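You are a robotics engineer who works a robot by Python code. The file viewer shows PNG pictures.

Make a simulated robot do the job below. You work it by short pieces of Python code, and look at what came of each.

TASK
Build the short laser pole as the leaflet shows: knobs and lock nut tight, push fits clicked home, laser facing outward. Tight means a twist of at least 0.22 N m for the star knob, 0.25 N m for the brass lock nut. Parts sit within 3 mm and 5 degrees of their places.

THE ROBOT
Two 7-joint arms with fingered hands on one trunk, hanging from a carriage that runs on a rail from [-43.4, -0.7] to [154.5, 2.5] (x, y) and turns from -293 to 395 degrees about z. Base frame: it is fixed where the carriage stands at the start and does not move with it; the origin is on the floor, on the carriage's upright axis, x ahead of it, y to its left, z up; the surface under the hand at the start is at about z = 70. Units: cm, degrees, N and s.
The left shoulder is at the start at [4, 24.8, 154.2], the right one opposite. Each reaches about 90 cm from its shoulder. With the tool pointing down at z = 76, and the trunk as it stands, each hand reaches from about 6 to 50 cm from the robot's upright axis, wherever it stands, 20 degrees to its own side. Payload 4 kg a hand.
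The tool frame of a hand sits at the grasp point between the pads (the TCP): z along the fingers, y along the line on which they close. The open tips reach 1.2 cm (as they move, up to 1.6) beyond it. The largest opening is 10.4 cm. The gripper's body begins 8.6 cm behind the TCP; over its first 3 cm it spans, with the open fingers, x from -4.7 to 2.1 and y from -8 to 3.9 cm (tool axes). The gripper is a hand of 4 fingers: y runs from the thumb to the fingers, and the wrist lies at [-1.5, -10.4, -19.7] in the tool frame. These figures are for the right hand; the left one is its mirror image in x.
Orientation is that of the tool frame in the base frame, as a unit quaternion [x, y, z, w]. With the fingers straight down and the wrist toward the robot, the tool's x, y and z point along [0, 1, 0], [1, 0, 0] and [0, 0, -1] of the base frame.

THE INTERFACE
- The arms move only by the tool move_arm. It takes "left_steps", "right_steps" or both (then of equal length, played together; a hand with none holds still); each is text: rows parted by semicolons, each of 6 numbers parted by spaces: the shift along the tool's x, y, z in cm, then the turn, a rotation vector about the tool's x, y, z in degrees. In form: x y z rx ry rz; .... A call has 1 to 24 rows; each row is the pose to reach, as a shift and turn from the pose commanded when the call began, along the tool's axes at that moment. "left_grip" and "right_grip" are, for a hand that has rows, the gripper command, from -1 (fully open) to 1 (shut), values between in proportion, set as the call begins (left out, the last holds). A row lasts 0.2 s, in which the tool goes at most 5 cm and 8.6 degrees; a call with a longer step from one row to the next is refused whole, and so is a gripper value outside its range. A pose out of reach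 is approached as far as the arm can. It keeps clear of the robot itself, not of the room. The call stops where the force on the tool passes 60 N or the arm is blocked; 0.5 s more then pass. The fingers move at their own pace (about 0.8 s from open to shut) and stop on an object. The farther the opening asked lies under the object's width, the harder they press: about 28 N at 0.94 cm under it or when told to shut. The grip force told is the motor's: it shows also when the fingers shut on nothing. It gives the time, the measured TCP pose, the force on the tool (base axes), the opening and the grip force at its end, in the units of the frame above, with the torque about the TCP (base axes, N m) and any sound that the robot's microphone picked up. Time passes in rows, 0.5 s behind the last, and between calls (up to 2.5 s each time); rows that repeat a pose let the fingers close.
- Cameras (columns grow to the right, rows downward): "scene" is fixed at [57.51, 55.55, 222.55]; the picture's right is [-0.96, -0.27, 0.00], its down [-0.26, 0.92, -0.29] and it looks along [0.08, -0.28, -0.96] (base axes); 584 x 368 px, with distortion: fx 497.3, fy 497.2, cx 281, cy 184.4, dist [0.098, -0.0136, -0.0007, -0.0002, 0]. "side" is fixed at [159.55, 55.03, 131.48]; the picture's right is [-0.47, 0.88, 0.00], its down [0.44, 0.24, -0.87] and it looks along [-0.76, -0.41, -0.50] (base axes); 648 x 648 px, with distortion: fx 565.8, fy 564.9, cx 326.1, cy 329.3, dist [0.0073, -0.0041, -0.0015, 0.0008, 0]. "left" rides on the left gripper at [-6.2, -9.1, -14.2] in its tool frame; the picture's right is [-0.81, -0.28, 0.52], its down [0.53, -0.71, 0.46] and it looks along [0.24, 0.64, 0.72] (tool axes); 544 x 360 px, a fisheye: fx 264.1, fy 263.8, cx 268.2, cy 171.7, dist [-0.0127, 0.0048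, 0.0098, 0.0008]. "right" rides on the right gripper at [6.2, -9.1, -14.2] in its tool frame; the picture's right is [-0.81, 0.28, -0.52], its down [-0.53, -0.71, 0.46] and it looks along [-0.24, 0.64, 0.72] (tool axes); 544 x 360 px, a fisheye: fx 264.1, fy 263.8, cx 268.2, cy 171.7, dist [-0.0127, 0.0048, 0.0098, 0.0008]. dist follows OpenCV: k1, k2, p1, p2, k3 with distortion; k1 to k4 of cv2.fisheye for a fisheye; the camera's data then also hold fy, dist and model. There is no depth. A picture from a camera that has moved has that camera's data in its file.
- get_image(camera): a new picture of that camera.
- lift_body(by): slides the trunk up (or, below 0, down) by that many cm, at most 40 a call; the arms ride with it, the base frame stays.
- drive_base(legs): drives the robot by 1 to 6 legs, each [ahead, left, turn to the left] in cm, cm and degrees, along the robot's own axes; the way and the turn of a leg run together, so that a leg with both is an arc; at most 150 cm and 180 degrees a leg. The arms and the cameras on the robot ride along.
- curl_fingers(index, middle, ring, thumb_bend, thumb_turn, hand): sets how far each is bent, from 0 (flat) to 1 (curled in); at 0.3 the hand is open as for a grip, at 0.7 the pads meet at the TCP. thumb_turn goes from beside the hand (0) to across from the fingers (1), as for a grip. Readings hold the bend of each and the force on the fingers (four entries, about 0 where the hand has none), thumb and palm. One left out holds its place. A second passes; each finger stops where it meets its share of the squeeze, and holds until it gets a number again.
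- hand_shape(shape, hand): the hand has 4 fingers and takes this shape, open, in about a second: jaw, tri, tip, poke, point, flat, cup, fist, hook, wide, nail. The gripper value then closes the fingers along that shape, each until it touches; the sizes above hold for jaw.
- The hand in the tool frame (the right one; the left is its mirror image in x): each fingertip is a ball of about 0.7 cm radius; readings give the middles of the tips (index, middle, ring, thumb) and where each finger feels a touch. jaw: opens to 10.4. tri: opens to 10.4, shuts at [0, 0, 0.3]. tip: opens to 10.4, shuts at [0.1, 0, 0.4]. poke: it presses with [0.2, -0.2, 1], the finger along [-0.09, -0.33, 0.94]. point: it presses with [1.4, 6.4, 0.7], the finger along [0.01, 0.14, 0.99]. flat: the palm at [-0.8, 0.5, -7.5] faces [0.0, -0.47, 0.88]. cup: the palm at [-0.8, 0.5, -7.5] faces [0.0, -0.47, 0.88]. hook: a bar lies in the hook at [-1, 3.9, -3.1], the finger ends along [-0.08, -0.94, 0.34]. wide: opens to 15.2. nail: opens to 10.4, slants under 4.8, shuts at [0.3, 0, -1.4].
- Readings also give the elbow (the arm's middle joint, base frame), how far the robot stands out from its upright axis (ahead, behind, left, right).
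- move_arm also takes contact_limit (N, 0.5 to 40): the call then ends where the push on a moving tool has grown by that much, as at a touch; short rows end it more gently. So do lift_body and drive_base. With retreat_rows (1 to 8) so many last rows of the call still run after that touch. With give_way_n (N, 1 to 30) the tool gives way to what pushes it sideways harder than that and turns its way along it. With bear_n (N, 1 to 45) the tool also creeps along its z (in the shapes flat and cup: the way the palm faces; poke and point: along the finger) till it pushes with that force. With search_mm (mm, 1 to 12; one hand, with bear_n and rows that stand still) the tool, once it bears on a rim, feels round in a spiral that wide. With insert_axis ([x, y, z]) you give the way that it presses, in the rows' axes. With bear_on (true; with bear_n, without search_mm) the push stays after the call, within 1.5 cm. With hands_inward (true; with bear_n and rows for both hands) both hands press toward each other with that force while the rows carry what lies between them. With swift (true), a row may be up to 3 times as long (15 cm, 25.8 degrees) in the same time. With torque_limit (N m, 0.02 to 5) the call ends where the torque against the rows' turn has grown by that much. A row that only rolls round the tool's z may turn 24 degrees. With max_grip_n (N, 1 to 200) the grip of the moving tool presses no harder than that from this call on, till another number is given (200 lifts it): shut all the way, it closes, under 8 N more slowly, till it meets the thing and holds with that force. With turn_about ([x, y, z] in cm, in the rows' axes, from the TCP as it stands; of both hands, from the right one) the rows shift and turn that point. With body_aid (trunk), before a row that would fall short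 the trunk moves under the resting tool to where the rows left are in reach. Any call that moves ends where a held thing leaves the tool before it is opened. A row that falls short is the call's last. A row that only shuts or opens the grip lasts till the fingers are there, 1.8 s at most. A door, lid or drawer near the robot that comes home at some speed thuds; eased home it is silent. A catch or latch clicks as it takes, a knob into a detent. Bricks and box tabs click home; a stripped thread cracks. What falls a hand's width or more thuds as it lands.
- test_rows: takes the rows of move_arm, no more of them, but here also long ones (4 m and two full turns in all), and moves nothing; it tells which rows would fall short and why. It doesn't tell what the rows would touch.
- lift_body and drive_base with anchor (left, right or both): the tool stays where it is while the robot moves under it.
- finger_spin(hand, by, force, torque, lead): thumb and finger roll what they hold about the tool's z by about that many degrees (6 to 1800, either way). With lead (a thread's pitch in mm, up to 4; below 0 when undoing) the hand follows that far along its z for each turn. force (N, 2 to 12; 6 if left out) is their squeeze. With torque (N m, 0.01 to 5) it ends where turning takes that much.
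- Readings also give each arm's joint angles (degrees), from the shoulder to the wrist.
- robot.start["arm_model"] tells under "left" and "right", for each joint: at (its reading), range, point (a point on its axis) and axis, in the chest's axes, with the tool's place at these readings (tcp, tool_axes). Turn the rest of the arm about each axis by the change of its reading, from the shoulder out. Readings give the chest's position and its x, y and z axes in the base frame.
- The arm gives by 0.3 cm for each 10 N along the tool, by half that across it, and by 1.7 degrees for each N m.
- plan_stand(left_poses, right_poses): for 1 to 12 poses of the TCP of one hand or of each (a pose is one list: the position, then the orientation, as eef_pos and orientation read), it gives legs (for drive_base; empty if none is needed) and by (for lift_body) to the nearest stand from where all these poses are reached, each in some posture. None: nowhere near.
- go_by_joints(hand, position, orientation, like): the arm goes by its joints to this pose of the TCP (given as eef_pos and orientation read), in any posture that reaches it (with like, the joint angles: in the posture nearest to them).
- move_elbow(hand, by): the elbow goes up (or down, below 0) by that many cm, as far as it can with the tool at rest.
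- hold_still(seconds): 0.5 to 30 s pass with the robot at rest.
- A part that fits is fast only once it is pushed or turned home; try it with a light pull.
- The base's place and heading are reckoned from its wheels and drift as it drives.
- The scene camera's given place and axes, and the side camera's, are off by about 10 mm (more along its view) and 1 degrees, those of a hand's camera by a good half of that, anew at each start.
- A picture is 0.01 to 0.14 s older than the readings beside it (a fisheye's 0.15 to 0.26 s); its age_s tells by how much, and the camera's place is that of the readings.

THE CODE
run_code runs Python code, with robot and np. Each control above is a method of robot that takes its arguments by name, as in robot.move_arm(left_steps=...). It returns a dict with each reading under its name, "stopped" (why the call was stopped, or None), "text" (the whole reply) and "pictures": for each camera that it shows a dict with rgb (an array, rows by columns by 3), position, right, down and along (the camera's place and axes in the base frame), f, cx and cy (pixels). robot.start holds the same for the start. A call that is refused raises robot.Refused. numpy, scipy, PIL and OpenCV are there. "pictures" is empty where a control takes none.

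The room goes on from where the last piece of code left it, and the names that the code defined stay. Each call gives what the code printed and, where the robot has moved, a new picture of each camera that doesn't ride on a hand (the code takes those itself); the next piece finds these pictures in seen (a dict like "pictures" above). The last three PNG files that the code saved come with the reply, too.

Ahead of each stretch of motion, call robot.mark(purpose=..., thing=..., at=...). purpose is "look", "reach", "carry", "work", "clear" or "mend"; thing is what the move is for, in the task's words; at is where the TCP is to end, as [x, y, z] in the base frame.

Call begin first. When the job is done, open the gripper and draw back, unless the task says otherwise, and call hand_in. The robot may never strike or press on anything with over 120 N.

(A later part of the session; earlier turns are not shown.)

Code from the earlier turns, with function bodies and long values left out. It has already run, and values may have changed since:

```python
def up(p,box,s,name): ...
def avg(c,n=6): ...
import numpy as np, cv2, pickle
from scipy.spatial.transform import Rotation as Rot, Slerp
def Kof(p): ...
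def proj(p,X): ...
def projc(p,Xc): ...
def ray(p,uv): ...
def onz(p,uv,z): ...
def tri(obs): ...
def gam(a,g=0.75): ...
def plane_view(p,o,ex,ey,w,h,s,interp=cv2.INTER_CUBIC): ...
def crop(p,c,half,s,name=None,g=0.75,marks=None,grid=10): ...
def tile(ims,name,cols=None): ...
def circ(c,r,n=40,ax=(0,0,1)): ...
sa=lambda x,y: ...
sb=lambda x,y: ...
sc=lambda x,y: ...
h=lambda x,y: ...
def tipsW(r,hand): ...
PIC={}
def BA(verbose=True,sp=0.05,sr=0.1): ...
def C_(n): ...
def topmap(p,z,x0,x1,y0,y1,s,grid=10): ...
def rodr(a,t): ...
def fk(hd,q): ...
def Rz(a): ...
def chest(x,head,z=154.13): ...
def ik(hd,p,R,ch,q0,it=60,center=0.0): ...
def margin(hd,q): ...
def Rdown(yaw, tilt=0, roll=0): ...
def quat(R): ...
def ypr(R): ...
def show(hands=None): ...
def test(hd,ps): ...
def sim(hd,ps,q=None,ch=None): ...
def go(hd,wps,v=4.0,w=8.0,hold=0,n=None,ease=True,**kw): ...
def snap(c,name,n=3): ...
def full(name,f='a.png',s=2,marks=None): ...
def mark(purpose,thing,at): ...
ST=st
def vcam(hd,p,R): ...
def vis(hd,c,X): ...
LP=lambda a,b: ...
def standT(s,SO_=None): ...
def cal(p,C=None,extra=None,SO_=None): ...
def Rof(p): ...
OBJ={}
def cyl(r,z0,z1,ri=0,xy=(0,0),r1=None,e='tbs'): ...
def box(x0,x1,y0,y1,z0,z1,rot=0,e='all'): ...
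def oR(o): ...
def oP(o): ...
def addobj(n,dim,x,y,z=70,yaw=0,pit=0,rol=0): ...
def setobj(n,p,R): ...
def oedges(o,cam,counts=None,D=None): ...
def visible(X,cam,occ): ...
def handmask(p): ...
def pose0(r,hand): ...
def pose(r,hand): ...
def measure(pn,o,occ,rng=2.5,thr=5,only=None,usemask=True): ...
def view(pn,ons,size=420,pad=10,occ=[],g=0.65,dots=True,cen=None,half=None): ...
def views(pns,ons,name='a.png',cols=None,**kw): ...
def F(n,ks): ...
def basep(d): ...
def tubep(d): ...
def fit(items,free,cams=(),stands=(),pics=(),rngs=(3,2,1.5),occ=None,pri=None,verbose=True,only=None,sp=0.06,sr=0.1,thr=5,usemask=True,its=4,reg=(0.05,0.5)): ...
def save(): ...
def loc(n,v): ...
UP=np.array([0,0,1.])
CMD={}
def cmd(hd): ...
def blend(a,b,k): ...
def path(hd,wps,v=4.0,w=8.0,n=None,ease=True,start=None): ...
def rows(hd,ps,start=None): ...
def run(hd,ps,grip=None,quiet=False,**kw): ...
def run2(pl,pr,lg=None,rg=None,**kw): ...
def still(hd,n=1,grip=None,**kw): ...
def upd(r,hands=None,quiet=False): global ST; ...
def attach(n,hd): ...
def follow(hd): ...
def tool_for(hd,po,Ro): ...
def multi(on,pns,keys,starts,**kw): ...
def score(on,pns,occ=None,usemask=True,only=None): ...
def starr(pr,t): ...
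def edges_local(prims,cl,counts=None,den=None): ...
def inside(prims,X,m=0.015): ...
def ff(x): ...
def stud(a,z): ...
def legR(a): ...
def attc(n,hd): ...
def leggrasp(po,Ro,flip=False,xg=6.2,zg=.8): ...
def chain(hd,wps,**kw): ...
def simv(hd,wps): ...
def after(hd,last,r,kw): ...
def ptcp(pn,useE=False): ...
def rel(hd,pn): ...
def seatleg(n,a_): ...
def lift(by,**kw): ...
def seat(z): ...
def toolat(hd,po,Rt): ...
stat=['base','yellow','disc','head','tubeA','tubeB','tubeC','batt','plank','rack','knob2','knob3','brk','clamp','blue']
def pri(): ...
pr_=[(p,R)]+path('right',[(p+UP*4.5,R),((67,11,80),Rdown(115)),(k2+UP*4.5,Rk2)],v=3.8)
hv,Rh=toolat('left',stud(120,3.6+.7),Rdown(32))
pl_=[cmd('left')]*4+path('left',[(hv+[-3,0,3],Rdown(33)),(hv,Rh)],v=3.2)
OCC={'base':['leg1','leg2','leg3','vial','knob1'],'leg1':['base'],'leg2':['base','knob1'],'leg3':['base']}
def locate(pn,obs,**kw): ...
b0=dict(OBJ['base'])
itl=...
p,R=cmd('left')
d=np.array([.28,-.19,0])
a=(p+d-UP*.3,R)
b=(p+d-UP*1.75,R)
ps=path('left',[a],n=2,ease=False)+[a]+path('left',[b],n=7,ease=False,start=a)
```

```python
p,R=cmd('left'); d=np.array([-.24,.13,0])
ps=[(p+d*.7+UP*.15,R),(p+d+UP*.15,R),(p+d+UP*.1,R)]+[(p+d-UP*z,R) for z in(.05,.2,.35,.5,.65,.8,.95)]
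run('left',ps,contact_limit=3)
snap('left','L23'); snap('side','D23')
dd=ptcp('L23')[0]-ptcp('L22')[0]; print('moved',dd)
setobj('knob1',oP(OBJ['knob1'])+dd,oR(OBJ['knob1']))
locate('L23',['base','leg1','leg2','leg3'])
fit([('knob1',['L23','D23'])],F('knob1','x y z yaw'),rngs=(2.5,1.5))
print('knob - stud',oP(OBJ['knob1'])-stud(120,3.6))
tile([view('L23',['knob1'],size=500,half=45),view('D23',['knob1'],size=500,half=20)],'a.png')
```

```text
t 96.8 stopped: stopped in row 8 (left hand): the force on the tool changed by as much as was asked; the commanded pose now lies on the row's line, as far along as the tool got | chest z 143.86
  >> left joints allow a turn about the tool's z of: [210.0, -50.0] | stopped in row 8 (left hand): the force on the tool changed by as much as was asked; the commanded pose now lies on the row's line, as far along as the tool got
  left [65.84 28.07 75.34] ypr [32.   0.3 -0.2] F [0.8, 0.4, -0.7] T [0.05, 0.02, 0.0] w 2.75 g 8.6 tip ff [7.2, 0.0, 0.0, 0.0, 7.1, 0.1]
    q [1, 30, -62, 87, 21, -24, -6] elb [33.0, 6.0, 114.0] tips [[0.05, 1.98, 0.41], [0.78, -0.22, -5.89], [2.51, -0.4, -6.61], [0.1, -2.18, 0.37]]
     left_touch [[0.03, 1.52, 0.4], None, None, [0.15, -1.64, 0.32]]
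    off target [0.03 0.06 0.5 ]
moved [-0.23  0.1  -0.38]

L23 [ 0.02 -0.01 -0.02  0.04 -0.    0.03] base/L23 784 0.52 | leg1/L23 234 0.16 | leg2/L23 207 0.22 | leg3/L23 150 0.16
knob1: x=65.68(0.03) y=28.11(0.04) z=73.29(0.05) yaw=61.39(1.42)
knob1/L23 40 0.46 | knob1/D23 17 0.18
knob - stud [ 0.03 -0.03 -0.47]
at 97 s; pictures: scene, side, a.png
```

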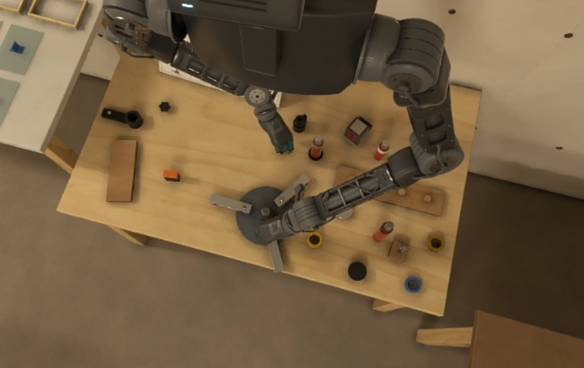

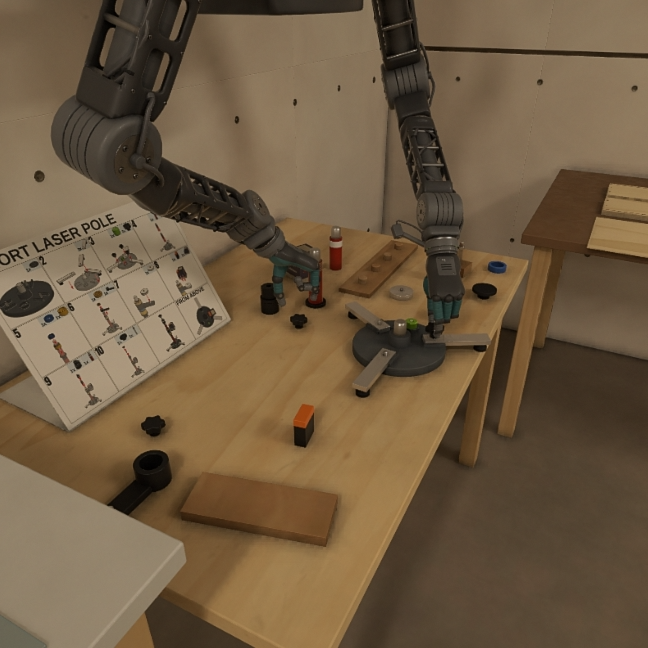

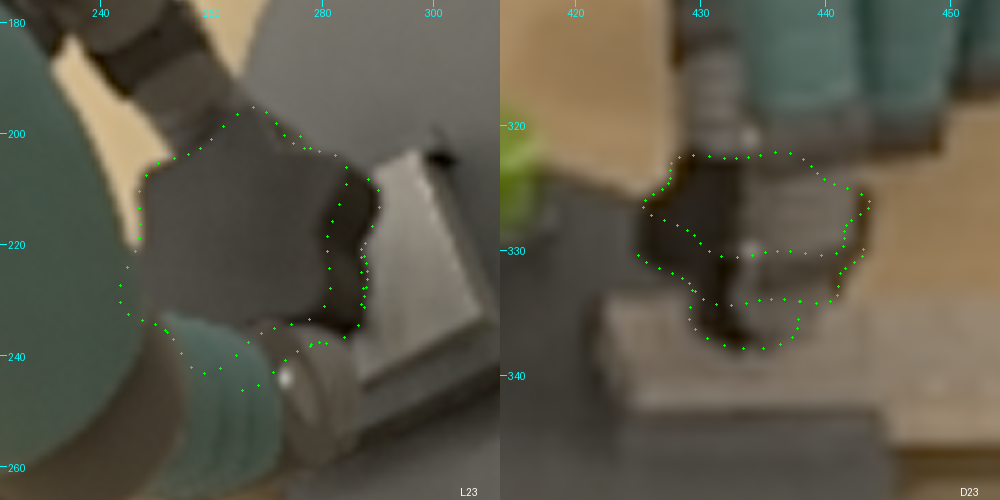

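```python
mark('work','star knob',cmd('left')[0]-UP*.45)
def spin(hd,**kw):
    old=cmd(hd); r=upd(robot.finger_spin(hand=hd,**kw),hd); m=pose(r,hd); CMD[hd]=m if np.degrees(Rot.from_matrix(m[1].T@old[1]).magnitude())>1 else (m[0],blend(old,m,.3)[1]); return r
r=spin('left',by=720,lead=1.5,torque=0.32)
snap('left','L24'); snap('side','D24'); snap('scene','S24')
locate('L24',['base','leg1','leg2','leg3'])
OBJ['knob1']['z']-=.25
multi('knob1',['L24','D24'],'x y z yaw',[dict(yaw=a) for a in(0,15,30,45)],rngs=(2.5,1.5))
print('knob - stud',oP(OBJ['knob1'])-stud(120,3.6))
tile([view('L24',['knob1','base'],size=600,occ=['knob1','leg1','leg2','leg3']),view('D24',['knob1'],size=600,half=20)],'a.png')
```

```text
t 140.6 stopped: None | chest z 143.86
  >> fingers rolled: 719.0 | strokes: 22
  left [65.76 28.24 75.18] ypr [32.   0.3 -0.2] F [0.3, 0.6, -0.3] T [-0.03, 0.01, 0.0] w 3.89 g 0.0 tip ff [0.1, 0.0, 0.0, 0.0, 0.1, 0.0]
    q [2, 30, -62, 86, 22, -24, -6] elb [33.0, 6.0, 115.0] tips [[-0.05, 2.46, 0.46], [0.81, -0.3, -5.08], [2.51, -0.46, -5.87], [0.23, -2.69, 0.19]]

L24 [ 0.11 -0.07 -0.06  0.02  0.02  0.03] base/L24 783 0.50 | leg1/L24 238 0.22 | leg2/L24 187 0.26 | leg3/L24 150 0.16
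knob1: x=65.66(0.02) y=28.09(0.03) z=72.97(0.04) yaw=96.73(1.18)
knob1/L24 52 0.33 | knob1/D24 29 0.26
knob - stud [ 0.   -0.05 -0.79]
at 141 s; pictures: scene, side, a.png
```

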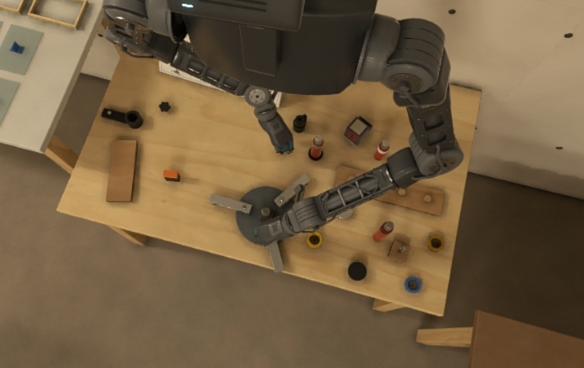

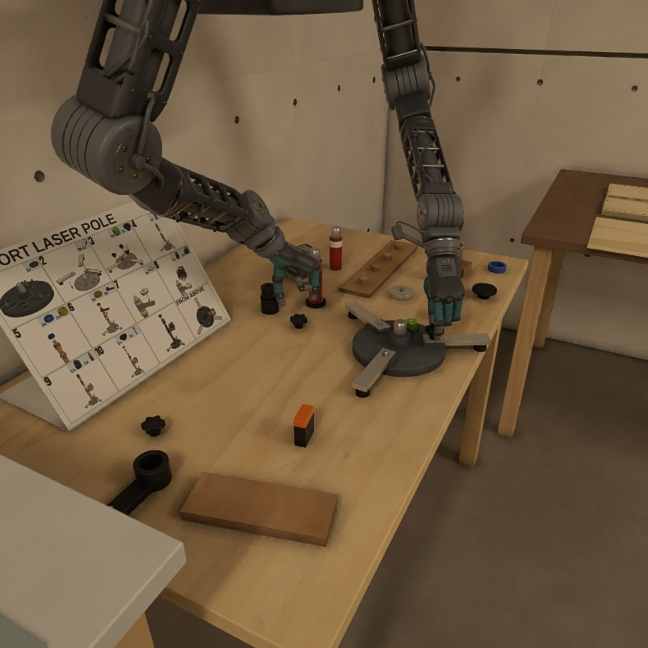

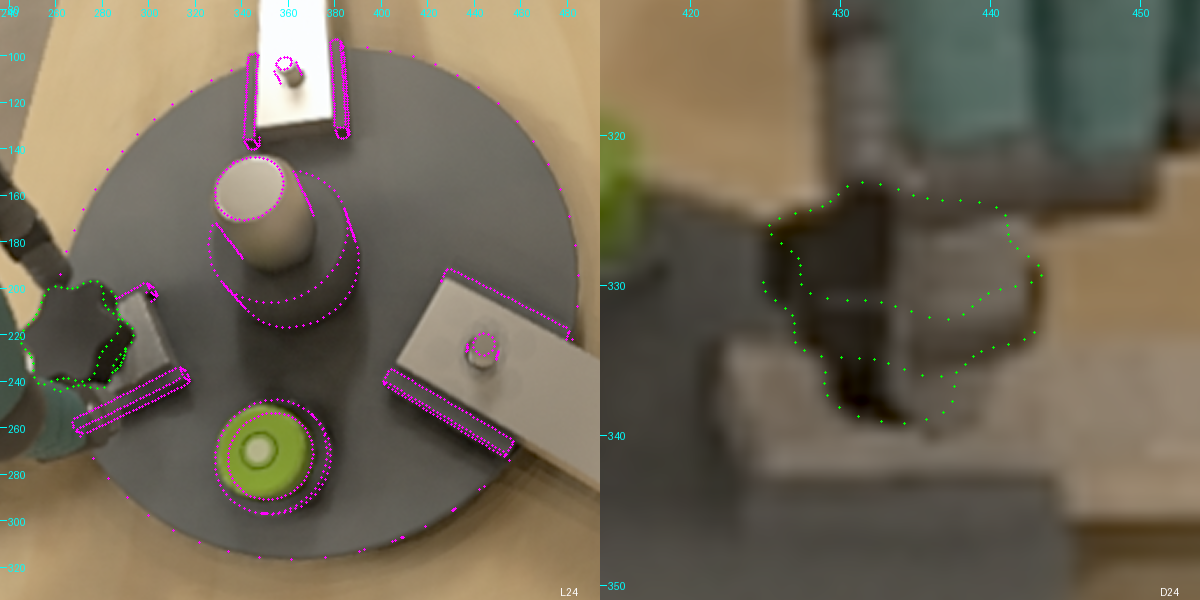

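```python
r=spin('left',by=720,lead=1.5,torque=0.32)
snap('left','L25'); snap('side','D25'); snap('scene','S25')
b0=dict(OBJ['base']); fit([('base',['D25','S25'])],F('base','x y yaw'),occ=OCC,rngs=(2,1.2)); OBJ['base'].update(b0)
locate('L25',['base','leg1','leg2','leg3'])
OBJ['knob1']['z']-=.12
multi('knob1',['L25','D25'],'x y z yaw',[dict(yaw=a) for a in(0,15,30,45)],rngs=(2.5,1.5))
print('knob - stud',oP(OBJ['knob1'])-stud(120,3.6))
tile([view('L25',['knob1','base'],size=500,occ=['knob1','leg1','leg2','leg3']),view('D25',['knob1'],size=500,half=20)],'a.png')
```

```text
t 197.5 stopped: the grip shut on nothing | chest z 143.86
  >> fingers rolled: 450.0 | strokes: 13 | stopped: the grip shut on nothing
  left [67.63 27.45 75.98] ypr [271.4   1.3   0.1] F [0.5, -0.2, 1.6] T [-0.03, 0.01, -0.01] w 0.01 g 20.0 tip ff [0.1, 0.0, 0.0, 0.1, 0.1, 0.0]
    q [38, 8, -96, 57, 82, -74, -131] elb [45.0, 24.0, 118.0] tips [[-0.16, 0.33, 0.39], [0.85, -0.41, -5.07], [2.47, -0.77, -6.01], [0.35, -0.69, 0.29]]
     left_mean force [3.3, -0.48, 3.59]
base: x=69.00(0.03) y=22.19(0.02) yaw=-0.33(0.23)
base/D25 355 0.29 | base/S25 247 0.50

L25 [-0.09 -0.08 -0.01 -0.03 -0.03 -0.1 ] base/L25 435 0.32 | leg1/L25 97 0.32 | leg2/L25 98 0.44 | leg3/L25 186 0.23
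knob1: x=65.69(0.02) y=28.14(0.03) z=72.94(0.04) yaw=125.45(0.99)
knob1/L25 62 0.33 | knob1/D25 39 0.23
knob - stud [ 0.03 -0.   -0.82]
at 198 s; pictures: scene, side, a.png
```

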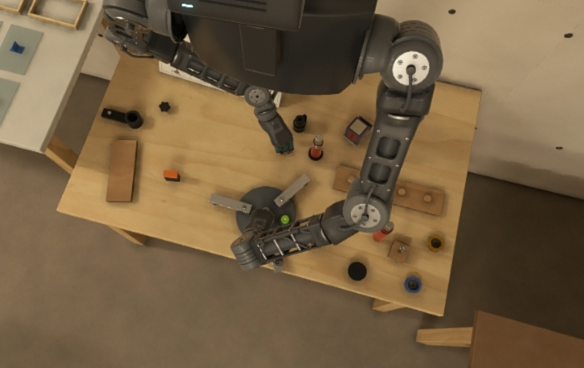

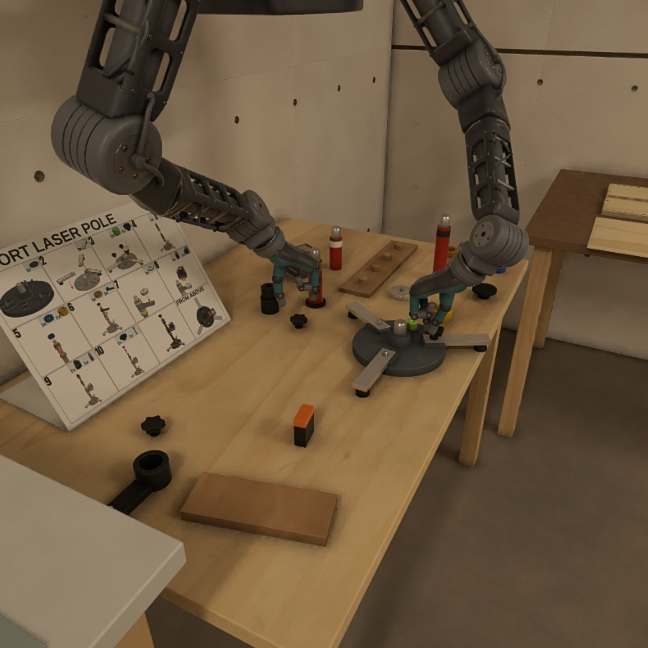

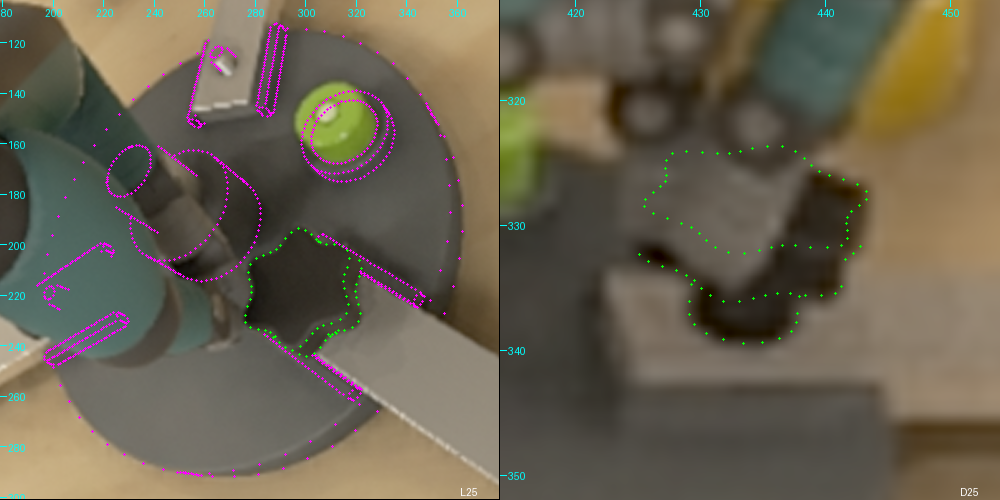

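```python
kc=stud(120,0); kz=OBJ['knob1']['z']+1.62
Rk=Rdown(35.4); k=np.array([kc[0],kc[1],kz])-Rk@[.05,-.08,.38]
p,R=cmd('left')
ps=path('left',[(p+[-.8,.8,1.8],R),(k+UP*2.8,Rdown(-20)),(k+UP*2.2,Rk)],v=2.5,w=8)
ps+=path('left',[(k,Rk)],v=1.2,start=ps[-1])
test('left',ps)
mark('mend','star knob',k); run('left',ps,grip=0.0)
snap('left','L26'); locate('L26',['base','leg1','leg2','leg3']); snap('side','D26')
fit([('knob1',['L26','D26'])],F('knob1','x y z yaw'),rngs=(2.5,1.5))
p,R=ptcp('L26',True); print('head centre in tool',R.T@(loc('knob1',(0,0,1.7))-p))
tile([view('L26',['knob1'],size=500,half=45),view('D26',['knob1'],size=500,half=20)],'a.png')
```

```text
test: every row is in reach
left fingertips at the last pose, as now bent (base frame): [[66.1, 28.2, 74.6], [64.9, 28.7, 80.1], [63.8, 29.9, 80.9], [64.9, 28.1, 74.7]]
t 202.1 stopped: None | chest z 143.83
  >> left joints allow a turn about the tool's z of: [210.0, -40.0]
  left [65.73 28.18 75.14] ypr [35.2  0.  -0.3] F [-0.2, 1.1, 0.1] T [0.01, -0.02, 0.0] w 5.18 g 0.1 tip ff [0.0, 0.0, 0.0, 0.1, 0.0, 0.0]
    q [-3, 28, -55, 86, 20, -25, -9] elb [34.0, 4.0, 114.0] tips [[0.0, 3.3, 0.44], [0.96, -0.42, -4.7], [2.5, -0.58, -5.45], [-0.02, -3.34, 0.26]]
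    off target [-0.02  0.03  0.2 ]

L26 [ 0.01 -0.08  0.33 -0.03 -0.14  0.01] base/L26 675 0.46 | leg1/L26 240 0.23 | leg2/L26 167 0.61 | leg3/L26 138 0.41
knob1: x=65.65(0.02) y=28.10(0.03) z=72.91(0.04) yaw=125.29(0.94)
knob1/L26 70 0.37 | knob1/D26 34 0.19
head centre in tool [-0.   -0.14  0.74]
at 202 s; pictures: scene, side, a.png
```

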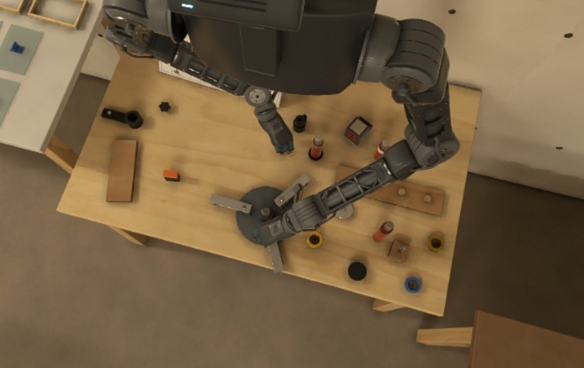

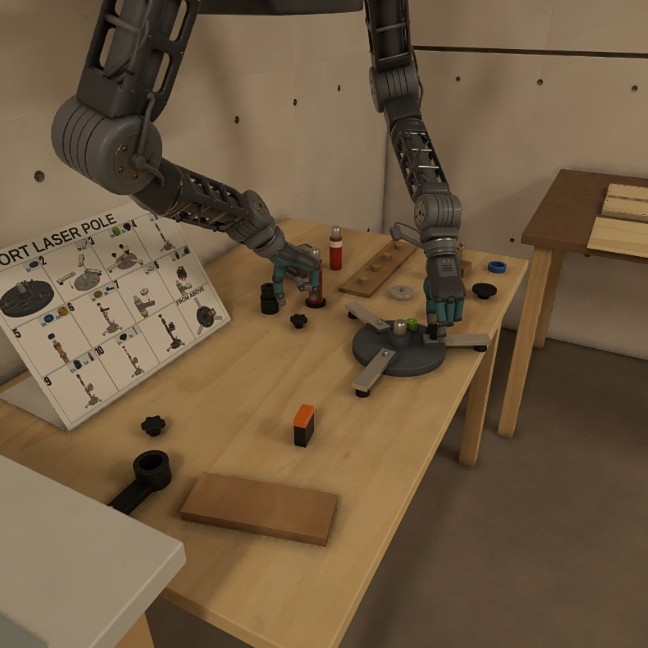

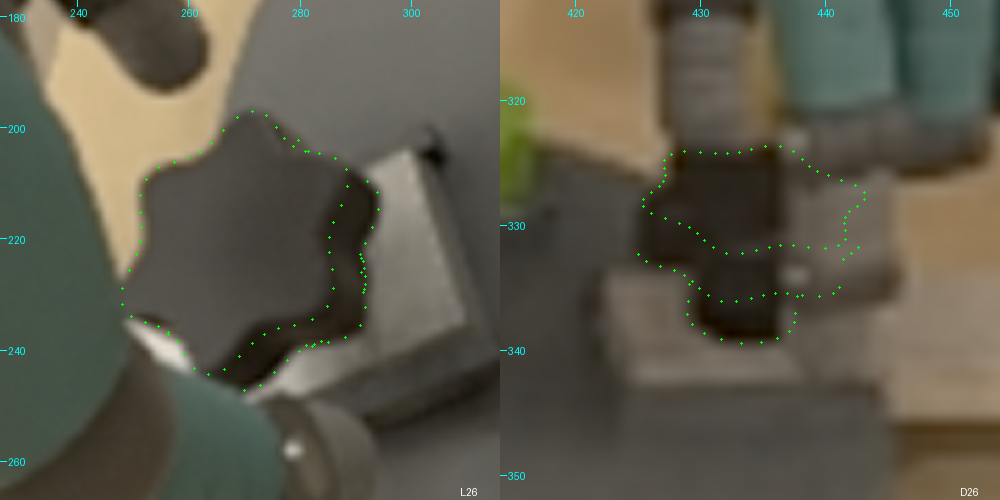

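```python
def turn(hd,c,ang,step=3,dz=0,**kw):
    p,R=cmd(hd); n=int(np.ceil(abs(ang)/step)); c=np.array([c[0],c[1],p[2]])
    ps=[(c+Rz(-a)@(p-c)-UP*dz*a/ang,Rz(-a)@R) for a in np.linspace(0,ang,n+1)[1:]]
    return run(hd,ps,**kw)
mark('work','star knob',cmd('left')[0])
still('left',1,grip=1,max_grip_n=18)
r=turn('left',kc,60,step=3,torque_limit=0.3)
snap('left','L27'); snap('side','D27')
locate('L27',['base','leg1','leg2','leg3'])
multi('knob1',['L27','D27'],'x y z yaw',[dict(yaw=a) for a in(0,-15,-30,-45)],rngs=(2.5,1.5))
tile([view('L27',['knob1'],size=500,half=45),view('D27',['knob1'],size=500,half=20)],'a.png')
```

```text
t 203.9 stopped: None | chest z 143.83
  >> left joints allow a turn about the tool's z of: [210.0, -40.0]
  left [65.77 28.14 75.11] ypr [35.2  0.1 -0.4] F [1.7, 1.0, -1.0] T [0.02, -0.01, -0.04] w 2.44 g 17.7 tip ff [17.4, 0.0, 0.0, 0.0, 17.2, 0.0]
    q [-3, 28, -55, 86, 20, -25, -9] elb [34.0, 4.0, 114.0] tips [[0.04, 1.92, 0.39], [0.83, -0.26, -5.17], [2.45, -0.71, -6.14], [0.0, -2.12, 0.3]]
     left_mean force [0.25, 0.07, -0.03]
     left_touch [[0.02, 1.46, 0.4], None, None, [0.01, -1.56, 0.28]]
    off target [ 0.03 -0.02  0.09]
t 206.1 stopped: stopped in row 6 (left hand): the torque grew by the amount asked; the commanded pose is now the measured one | chest z 143.83
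  >> left joints allow a turn about the tool's z of: [200.0, -60.0] | stopped in row 6 (left hand): the torque grew by the amount asked; the commanded pose is now the measured one
  left [65.63 28.36 75.03] ypr [21.3  0.3 -0.1] F [0.0, 1.2, 0.7] T [-0.01, 0.01, 0.27] w 2.36 g 18.6 tip ff [18.4, 0.1, 0.0, 0.1, 18.4, 0.0]
    q [10, 32, -71, 84, 39, -23, -23] elb [32.0, 10.0, 115.0] tips [[0.04, 1.92, 0.39], [0.78, -0.14, -5.83], [2.52, -0.34, -6.59], [-0.43, -2.13, 0.27]]
     left_touch [[0.0, 1.6, 0.35], None, None, [-0.25, -1.64, 0.32]]
    off target [-0.09  0.3  -0.03]

L27 [-0.05 -0.05  0.11  0.08  0.25 -0.39] base/L27 662 0.56 | leg1/L27 144 1.01 | leg2/L27 216 0.29 | leg3/L27 90 0.56
knob1: x=65.69(0.03) y=28.09(0.03) z=72.90(0.04) yaw=123.57(1.39)
knob1/L27 38 0.43 | knob1/D27 24 0.21
at 206 s; pictures: scene, side, a.png
```

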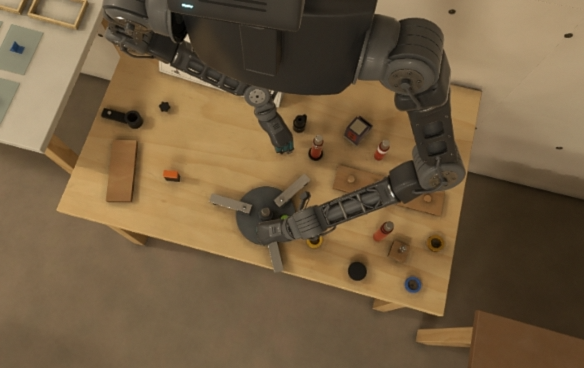

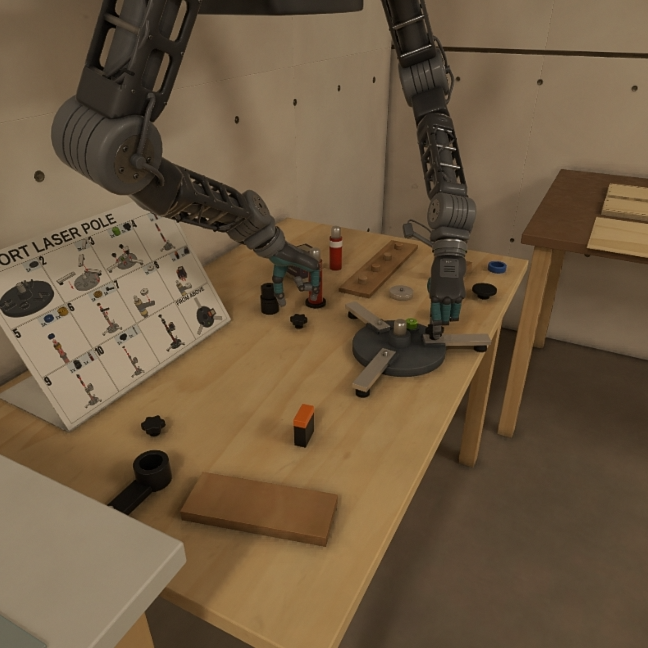

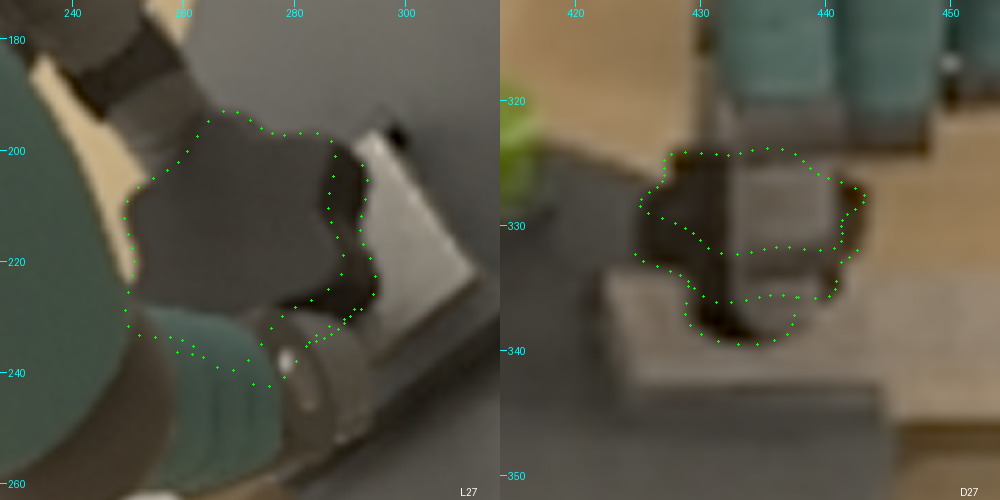

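```python
p,R=cmd('left'); c=np.array([kc[0],kc[1],p[2]])
ps=[(c+Rz(-a)@(p-c),Rz(-a)@R) for a in(2,4,5,5,5)]
r=run('left',ps); print({k:v for k,v in r.items() if 'mean' in k})
snap('left','L28'); snap('side','D28'); snap('scene','S28')
b0=dict(OBJ['base']); fit([('base',['D28','S28'])],F('base','x y yaw'),occ=OCC,rngs=(2,1.2)); OBJ['base'].update(b0)
locate('L28',['base','leg1','leg2','leg3'])
multi('knob1',['L28','D28'],'x y z yaw',[dict(yaw=a) for a in(0,-5)],rngs=(2.5,1.5))
```

```text
t 207.8 stopped: None | chest z 143.83
  >> left joints allow a turn about the tool's z of: [190.0, -60.0]
  left [65.75 28.28 75.02] ypr [16.7  0.4  0. ] F [0.6, 2.8, 0.7] T [0.05, -0.01, 0.41] w 2.38 g 18.3 tip ff [20.3, 0.0, 0.0, 0.1, 19.4, 0.0]
    q [14, 33, -76, 84, 45, -22, -28] elb [31.0, 12.0, 116.0] tips [[0.04, 1.92, 0.39], [0.78, -0.14, -5.83], [2.52, -0.34, -6.59], [-0.24, -2.13, 0.3]]
     left_mean force [-0.09, 0.82, 0.53]
     left_touch [[0.03, 1.58, 0.4], None, None, [-0.23, -1.65, 0.27]]
    off target [ 0.1  -0.08 -0.01]
{'left_mean force': [-0.09, 0.82, 0.53], 'right_mean force': [0.04, 0.06, -0.1]}
base: x=68.98(0.03) y=22.19(0.02) yaw=-0.27(0.24)
base/D28 372 0.28 | base/S28 244 0.48

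L28 [-0.08  0.17  0.03 -0.07  0.03  0.04] base/L28 747 0.44 | leg1/L28 227 0.20 | leg2/L28 208 0.60 | leg3/L28 147 0.24
knob1: x=65.62(0.03) y=28.10(0.02) z=72.89(0.04) yaw=118.84(1.30)
knob1/L28 37 0.27 | knob1/D28 31 0.11
at 208 s; pictures: scene, side
```

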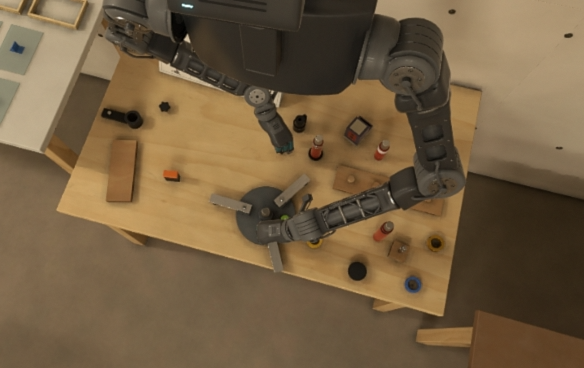

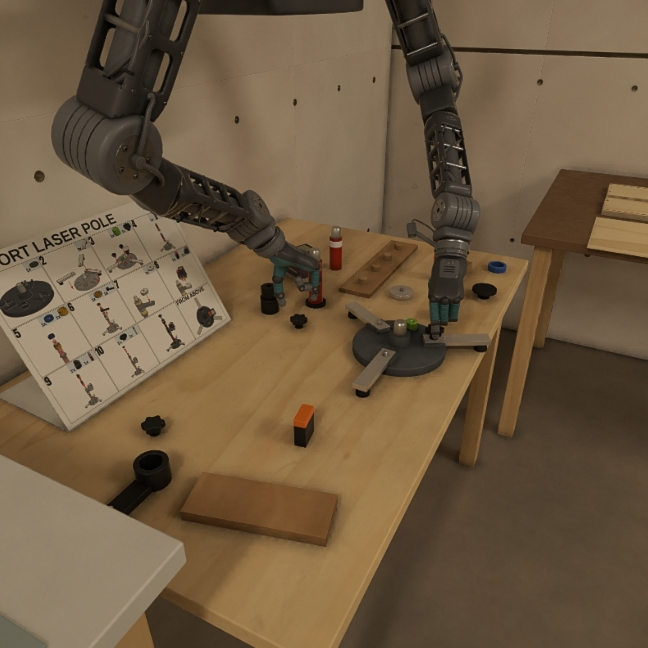

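```python
locate('R21',['tubeB','leg3','disc','rack'],verbose=False); k0=dict(OBJ['knob2'])
fit([('knob2',['R21'])],F('knob2','x y yaw'),rngs=(2.5,1.5)); print(k0['x'],k0['y'],ptcp('R21',True)[0],cmd('right')[0],ST['right_eef_pos'])
Rk2=Rdown(OBJ['knob2']['yaw']+90); k2=loc('knob2',(0,0,1.68))-Rk2@[.03,-.08,.38]
p,R=cmd('left')
mark('clear','star knob',p+UP*4); run('left',[(p,R)],grip=-0.02,quiet=True)
pl_=path('left',[(p+UP*4,R),((56,26,83.5),Rdown(28)),((47,24,85),Rdown(36))],v=3.5)
pr_=path('right',[(k2,Rk2)],n=5)
mark('reach','star knob',k2); run2(pl_,pr_)
still('right',1,grip=1,max_grip_n=8)
snap('right','R29'); snap('left','L29'); snap('side','D29')
locate('R29',['tubeB','leg3','disc','rack'])
fit([('knob2',['R29','D29'])],F('knob2','x y yaw'),rngs=(2.5,1.5))
p,R=ptcp('R29',True); print('head centre in tool',R.T@(loc('knob2',(0,0,1.7))-p))
tile([view('R29',['knob2'],size=450,half=45),view('D29',['knob2'],size=450,half=20),view('L29',['knob1'],size=450,half=30)],'a.png')
```

```text
knob2: x=70.36(0.02) y=-0.06(0.02) yaw=50.52(1.06)
knob2/R21 58 0.26
70.37091164406468 -0.038279486351953954 [70.33 -0.01 76.81] [70.34  0.03 76.79] [70.38, 0.04, 76.89]
t 212.0 stopped: None | chest z 143.83
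  >> left joints allow a turn about the tool's z of: [10.0, -80.0] | right joints allow a turn about the tool's z of: [90.0, -70.0]
  left [47.09 24.28 85.13] ypr [35.2 -0.3 -0. ] F [0.1, 0.0, 0.2] T [-0.01, 0.0, 0.0] w 5.31 g 0.1 tip ff [0.0, 0.0, 0.0, 0.0, 0.1, 0.0]
    q [-7, 67, -56, 112, 34, -14, -3] elb [18.0, 3.0, 129.0] tips [[0.01, 3.35, 0.42], [0.88, -0.4, -4.72], [2.46, -0.68, -5.59], [-0.02, -3.37, 0.25]]
  right [70.47  0.04 72.18] ypr [140.6   0.    0.1] F [-0.4, 0.3, 0.1] T [0.04, -0.04, 0.01] w 5.3 g 0.0 tip ff [0.0, 0.1, 0.0, 0.0, 0.1, 0.0]
    q [-18, 23, -81, 80, 118, 36, -104] elb [107.0, -3.0, 114.0] tips [[-0.02, 3.3, 0.43], [-0.91, -0.31, -4.74], [-2.57, -0.67, -5.57], [-0.02, -3.5, 0.29]]
t 213.9 stopped: None | chest z 143.83
  >> right joints allow a turn about the tool's z of: [90.0, -70.0]
  right [70.49  0.04 72.17] ypr [140.6  -0.1   0.2] F [1.3, 0.4, 0.0] T [0.03, 0.02, 0.0] w 2.8 g 8.2 tip ff [7.4, 0.0, 0.0, 0.0, 7.6, 0.1]
    q [-18, 23, -81, 80, 118, 36, -104] elb [107.0, -3.0, 114.0] tips [[0.01, 1.93, 0.4], [-0.81, -0.28, -5.34], [-2.55, -0.72, -6.28], [-0.02, -2.14, 0.26]]
     right_mean force [-0.06, -0.06, 0.08]
     right_touch [[0.01, 1.47, 0.33], None, None, [-0.05, -1.63, 0.29]]
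    off target [ 0.11  0.01 -0.03]

R29 [-0.03 -0.06 -0.02 -0.1  -0.09  0.04] tubeB/R29 241 0.39 | leg3/R29 82 0.24 | disc/R29 90 0.28 | rack/R29 91 0.19
knob2: x=70.45(0.03) y=-0.10(0.02) yaw=50.10(1.42)
knob2/R29 33 0.38 | knob2/D29 45 0.16
head centre in tool [ 0.05 -0.09  0.45]
at 214 s; pictures: scene, side, a.png
```

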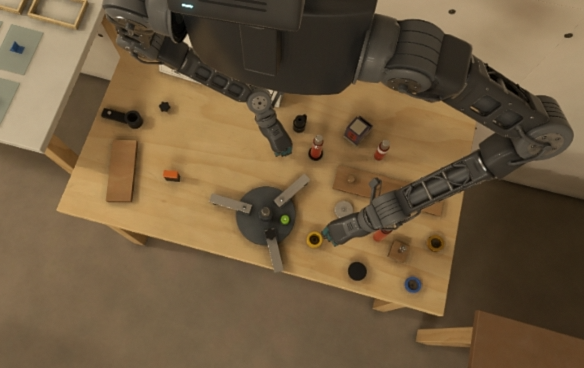

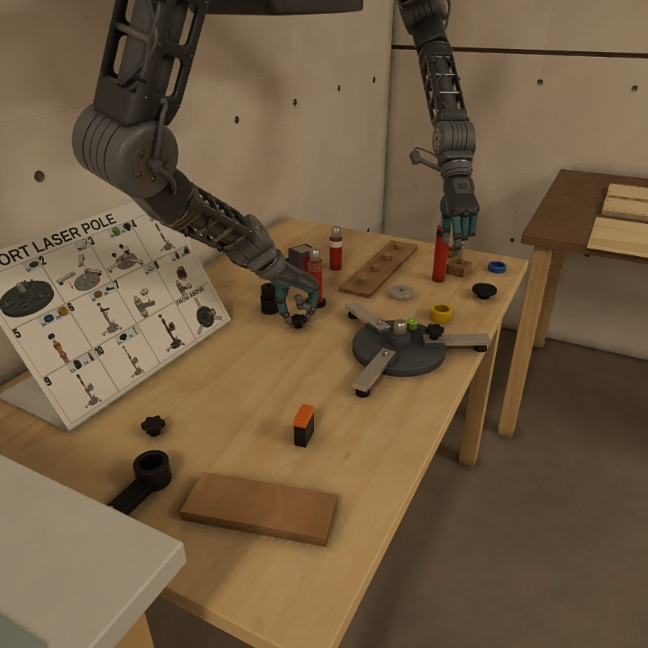

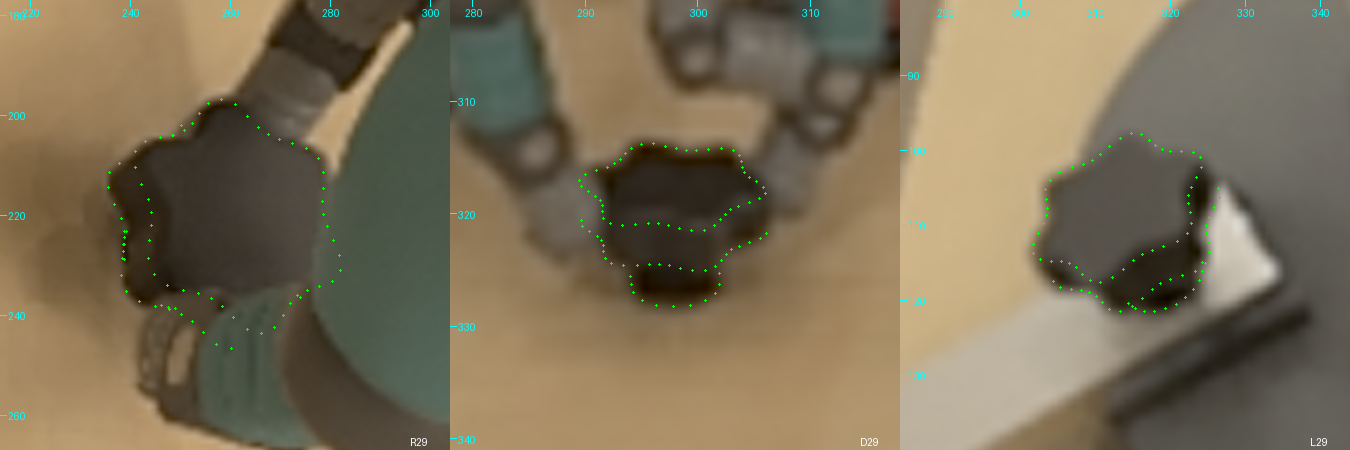

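```python
rel('right','R29'); attc('knob2','right')
def carry(hd,wps,v=3.5,w=8,tail=1.2,hold=2,**kw):
    # smooth path that ends with a short upright piece and settles
    e=wps[-1]; ps=path(hd,wps[:-1]+[(e[0]+UP*tail,e[1]),(e[0]+UP*tail*.2,e[1])],v=v,w=w)+[e]*hold
    return ps
hv,Rh=toolat('right',stud(240,3.6+.55),Rdown(160)); p,R=cmd('right')
ps=carry('right',[(p+UP*4,R),(hv+[.8,-3,2.5],Rdown(157)),(hv,Rh)]); test('right',ps)
mark('carry','star knob',hv); run('right',ps); follow('right')
snap('right','R30'); snap('left','L30'); snap('side','D30')
OCC['base']+=['knob2']; OCC['leg3']=['base','knob2']
locate('R30',['base','leg1','leg2','leg3']); locate('L30',['base','leg1','leg2','leg3','knob1'])
fit([('knob2',['R30','L30','D30'])],F('knob2','x y z yaw pit rol'),rngs=(2.5,1.5))
print('knob - stud',oP(OBJ['knob2'])-stud(240,3.6), 'head',loc('knob2',(0,0,1.7))-stud(240,3.6),'tcp - cmd',ptcp('R30',True)[0]-ps[-1][0])
tile([view(n,['knob2','leg3'],size=460,occ=['knob2'],half=hf,cen=stud(240,4.5)) for n,hf in(('R30',50),('L30',35),('D30',20))],'a.png')
```

```text
test: every row is in reach
right fingertips at the last pose, as now bent (base frame): [[63.7, 17.0, 76.0], [66.0, 17.0, 81.7], [67.0, 18.5, 82.6], [67.5, 15.6, 76.1]]
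t 216.6 stopped: None | chest z 143.83
  >> right joints allow a turn about the tool's z of: [120.0, -40.0]
  right [65.64 16.47 76.48] ypr [160.2   0.2   0. ] F [-0.1, 0.1, -1.3] T [0.01, -0.06, 0.02] w 2.77 g 7.9 tip ff [7.2, 0.0, 0.0, 0.1, 7.3, 0.1]
    q [40, 14, -128, 89, 163, 38, -102] elb [101.0, 25.0, 118.0] tips [[0.01, 1.93, 0.4], [-0.67, -0.24, -5.82], [-2.47, -0.41, -6.61], [-0.02, -2.14, 0.26]]
     right_touch [[-0.01, 1.43, 0.47], None, None, [-0.03, -1.68, 0.23]]
    off target [0.21 0.03 0.02]

R30 [-0.02  0.06 -0.06  0.11 -0.03  0.08] base/R30 347 0.36 | leg1/R30 67 0.28 | leg2/R30 16 0.51 | leg3/R30 148 0.21

L30 [-0.03 -0.03  0.06 -0.06 -0.1   0.05] base/L30 379 0.26 | leg2/L30 174 0.33 | leg3/L30 207 0.21 | knob1/L30 83 0.47
knob2: x=65.52(0.06) y=16.40(0.03) z=74.38(0.03) yaw=69.89(1.26) pit=1.36(0.88) rol=0.01(1.51)
knob2/R30 38 0.30 | knob2/L30 31 0.46 | knob2/D30 40 0.17
knob - stud [0.02 0.04 0.62] head [0.03 0.08 2.32] tcp - cmd [-0.02  0.12 -0.04]
at 217 s; pictures: scene, side, a.png
```

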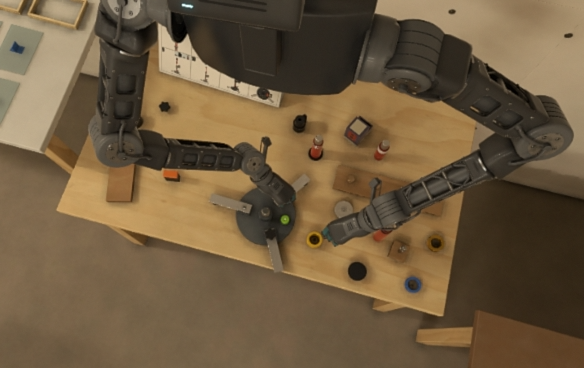

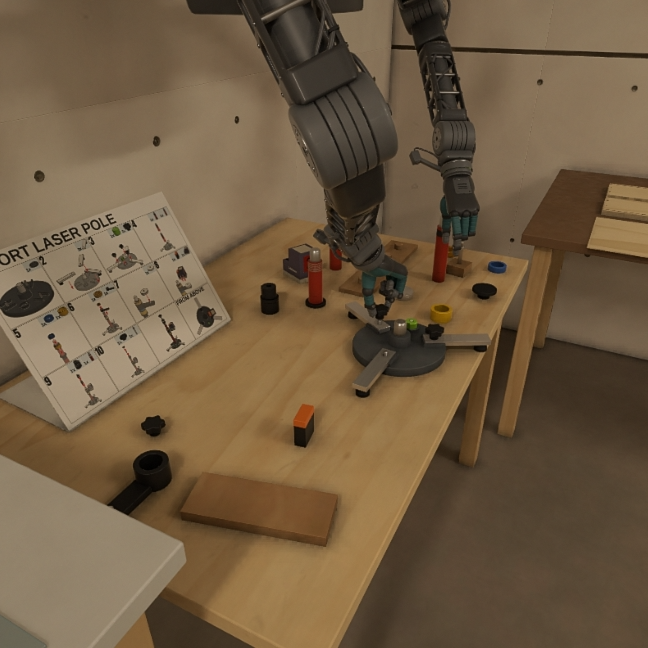

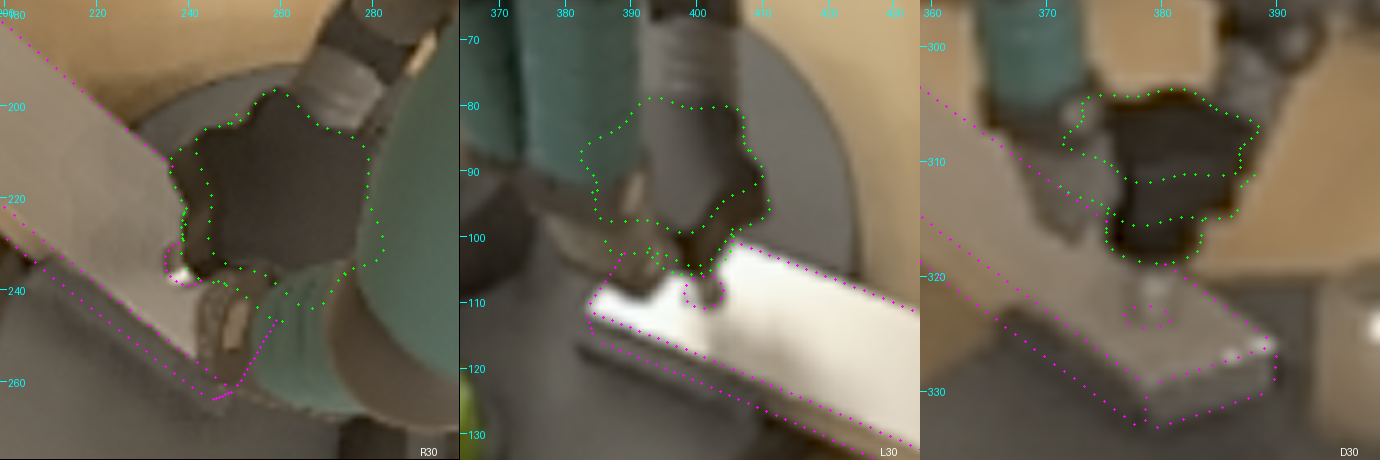

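```python
def lower(hd,dxy,dz,pre=.25,step=.2,limit=3,**kw):
    p,R=cmd(hd); d=np.array([dxy[0],dxy[1],0.]); ps=[]
    if np.linalg.norm(d)>.08: ps=[(p+d*.7-UP*pre*.3,R),(p+d-UP*pre*.6,R),(p+d-UP*pre,R)]
    else: pre=0
    n=int(np.ceil((dz-pre)/step)); ps+=[(p+d-UP*z,R) for z in np.linspace(pre,dz,n+1)[1:]]
    r=run(hd,ps,contact_limit=limit,**kw); print('    went',pose(r,hd)[0]-p); return r
lower('right',(-.03,-.04),1.45)
snap('right','R31'); snap('side','D31')
dd=ptcp('R31')[0]-ptcp('R30')[0]; print('moved',dd); setobj('knob2',oP(OBJ['knob2'])+dd,Rz(OBJ['knob2']['yaw']))
locate('R31',['base','leg1','leg2','leg3']); fit([('knob2',['R31','D31'])],F('knob2','x y z yaw'),rngs=(2.5,1.5))
print('knob - stud',oP(OBJ['knob2'])-stud(240,3.6))
```

```text
t 218.8 stopped: stopped in row 8 (right hand): the force on the tool changed by as much as was asked; the commanded pose now lies on the row's line, as far along as the tool got | chest z 143.79
  >> right joints allow a turn about the tool's z of: [120.0, -40.0] | stopped in row 8 (right hand): the force on the tool changed by as much as was asked; the commanded pose now lies on the row's line, as far along as the tool got
  right [65.44 16.42 75.33] ypr [160.    0.2   0. ] F [-1.0, 0.9, 0.6] T [-0.01, 0.05, 0.0] w 2.77 g 8.0 tip ff [7.6, 0.0, 0.0, 0.1, 7.4, 0.0]
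    q [38, 14, -128, 86, 161, 36, -101] elb [101.0, 25.0, 118.0] tips [[0.01, 1.93, 0.4], [-0.67, -0.24, -5.82], [-2.47, -0.41, -6.61], [0.03, -2.3, 0.31]]
     right_touch [[0.0, 1.46, 0.38], None, None, [0.03, -1.75, 0.33]]
    off target [-0.05  0.01  0.31]
    went [-0.08 -0.03 -1.14]
moved [ 0.1  -0.07 -1.01]

R31 [-0.15  0.04 -0.14  0.05  0.08  0.11] base/R31 322 0.42 | leg1/R31 67 0.43 | leg2/R31 19 0.35 | leg3/R31 138 0.21
knob2: x=65.50(0.04) y=16.31(0.02) z=73.30(0.04) yaw=69.18(1.30)
knob2/R31 34 0.38 | knob2/D31 43 0.19
knob - stud [-0.01 -0.04 -0.46]
at 219 s; pictures: scene, side
```

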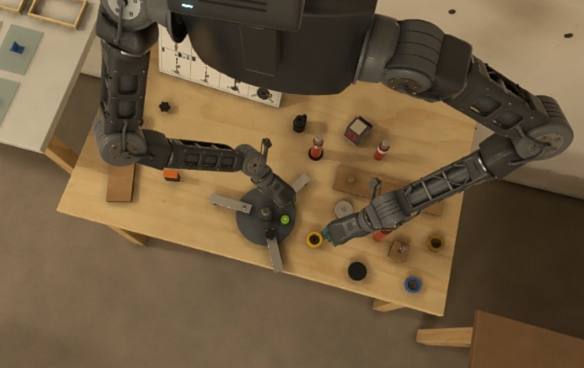

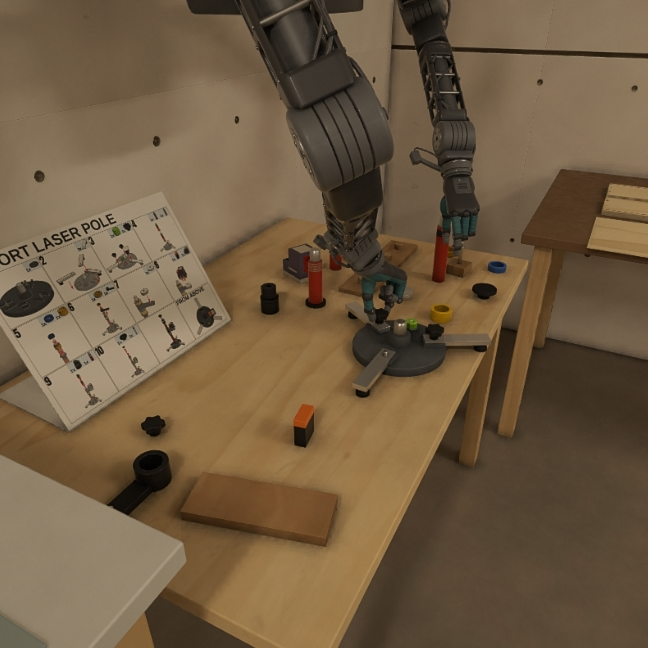

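```python
mark('work','star knob',cmd('right')[0]-UP*.4)
r=spin('right',by=1080,lead=1.5,torque=0.07)
snap('right','R32'); snap('side','D32'); snap('left','L32'); PIC['L32']['E']=PIC['L30']['E'].copy()
locate('R32',['base','leg1','leg2','leg3'])
OBJ['knob2']['z']=72.95
multi('knob2',['R32','D32','L32'],'x y z yaw',[dict(yaw=a) for a in(0,15,30,45)],rngs=(2.5,1.5))
p,R=ptcp('R32',True); print('head centre in tool',R.T@(loc('knob2',(0,0,1.7))-p))
tile([view('R32',['knob2'],size=450,half=45),view('D32',['knob2'],size=450,half=20)],'a.png')
```

```text
t 260.6 stopped: the twist at the wrist rose to the torque asked for | chest z 143.8
  >> fingers rolled: 830.0 | strokes: 21 | stopped: the twist at the wrist rose to the torque asked for
  right [65.42 16.25 75.04] ypr [160.    0.2   0. ] F [-0.3, 0.4, 0.0] T [-0.02, -0.03, 0.0] w 3.66 g 0.1 tip ff [0.0, 0.0, 0.0, 0.0, 0.1, 0.0]
    q [38, 13, -128, 86, 161, 36, -101] elb [101.0, 24.0, 118.0] tips [[-0.03, 2.4, 0.48], [-0.83, -0.14, -5.19], [-2.49, -0.42, -5.87], [0.03, -2.72, 0.32]]

R32 [ 0.01 -0.04 -0.12  0.04 -0.11  0.21] base/R32 286 0.43 | leg1/R32 72 0.31 | leg2/R32 16 0.57 | leg3/R32 130 0.27
knob2: x=65.50(0.02) y=16.31(0.02) z=72.91(0.03) yaw=87.46(1.18)
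knob2/R32 46 0.33 | knob2/D32 51 0.25 | knob2/L32 36 0.44
head centre in tool [-0.01 -0.15  0.34]
at 261 s; pictures: scene, side, a.png
```

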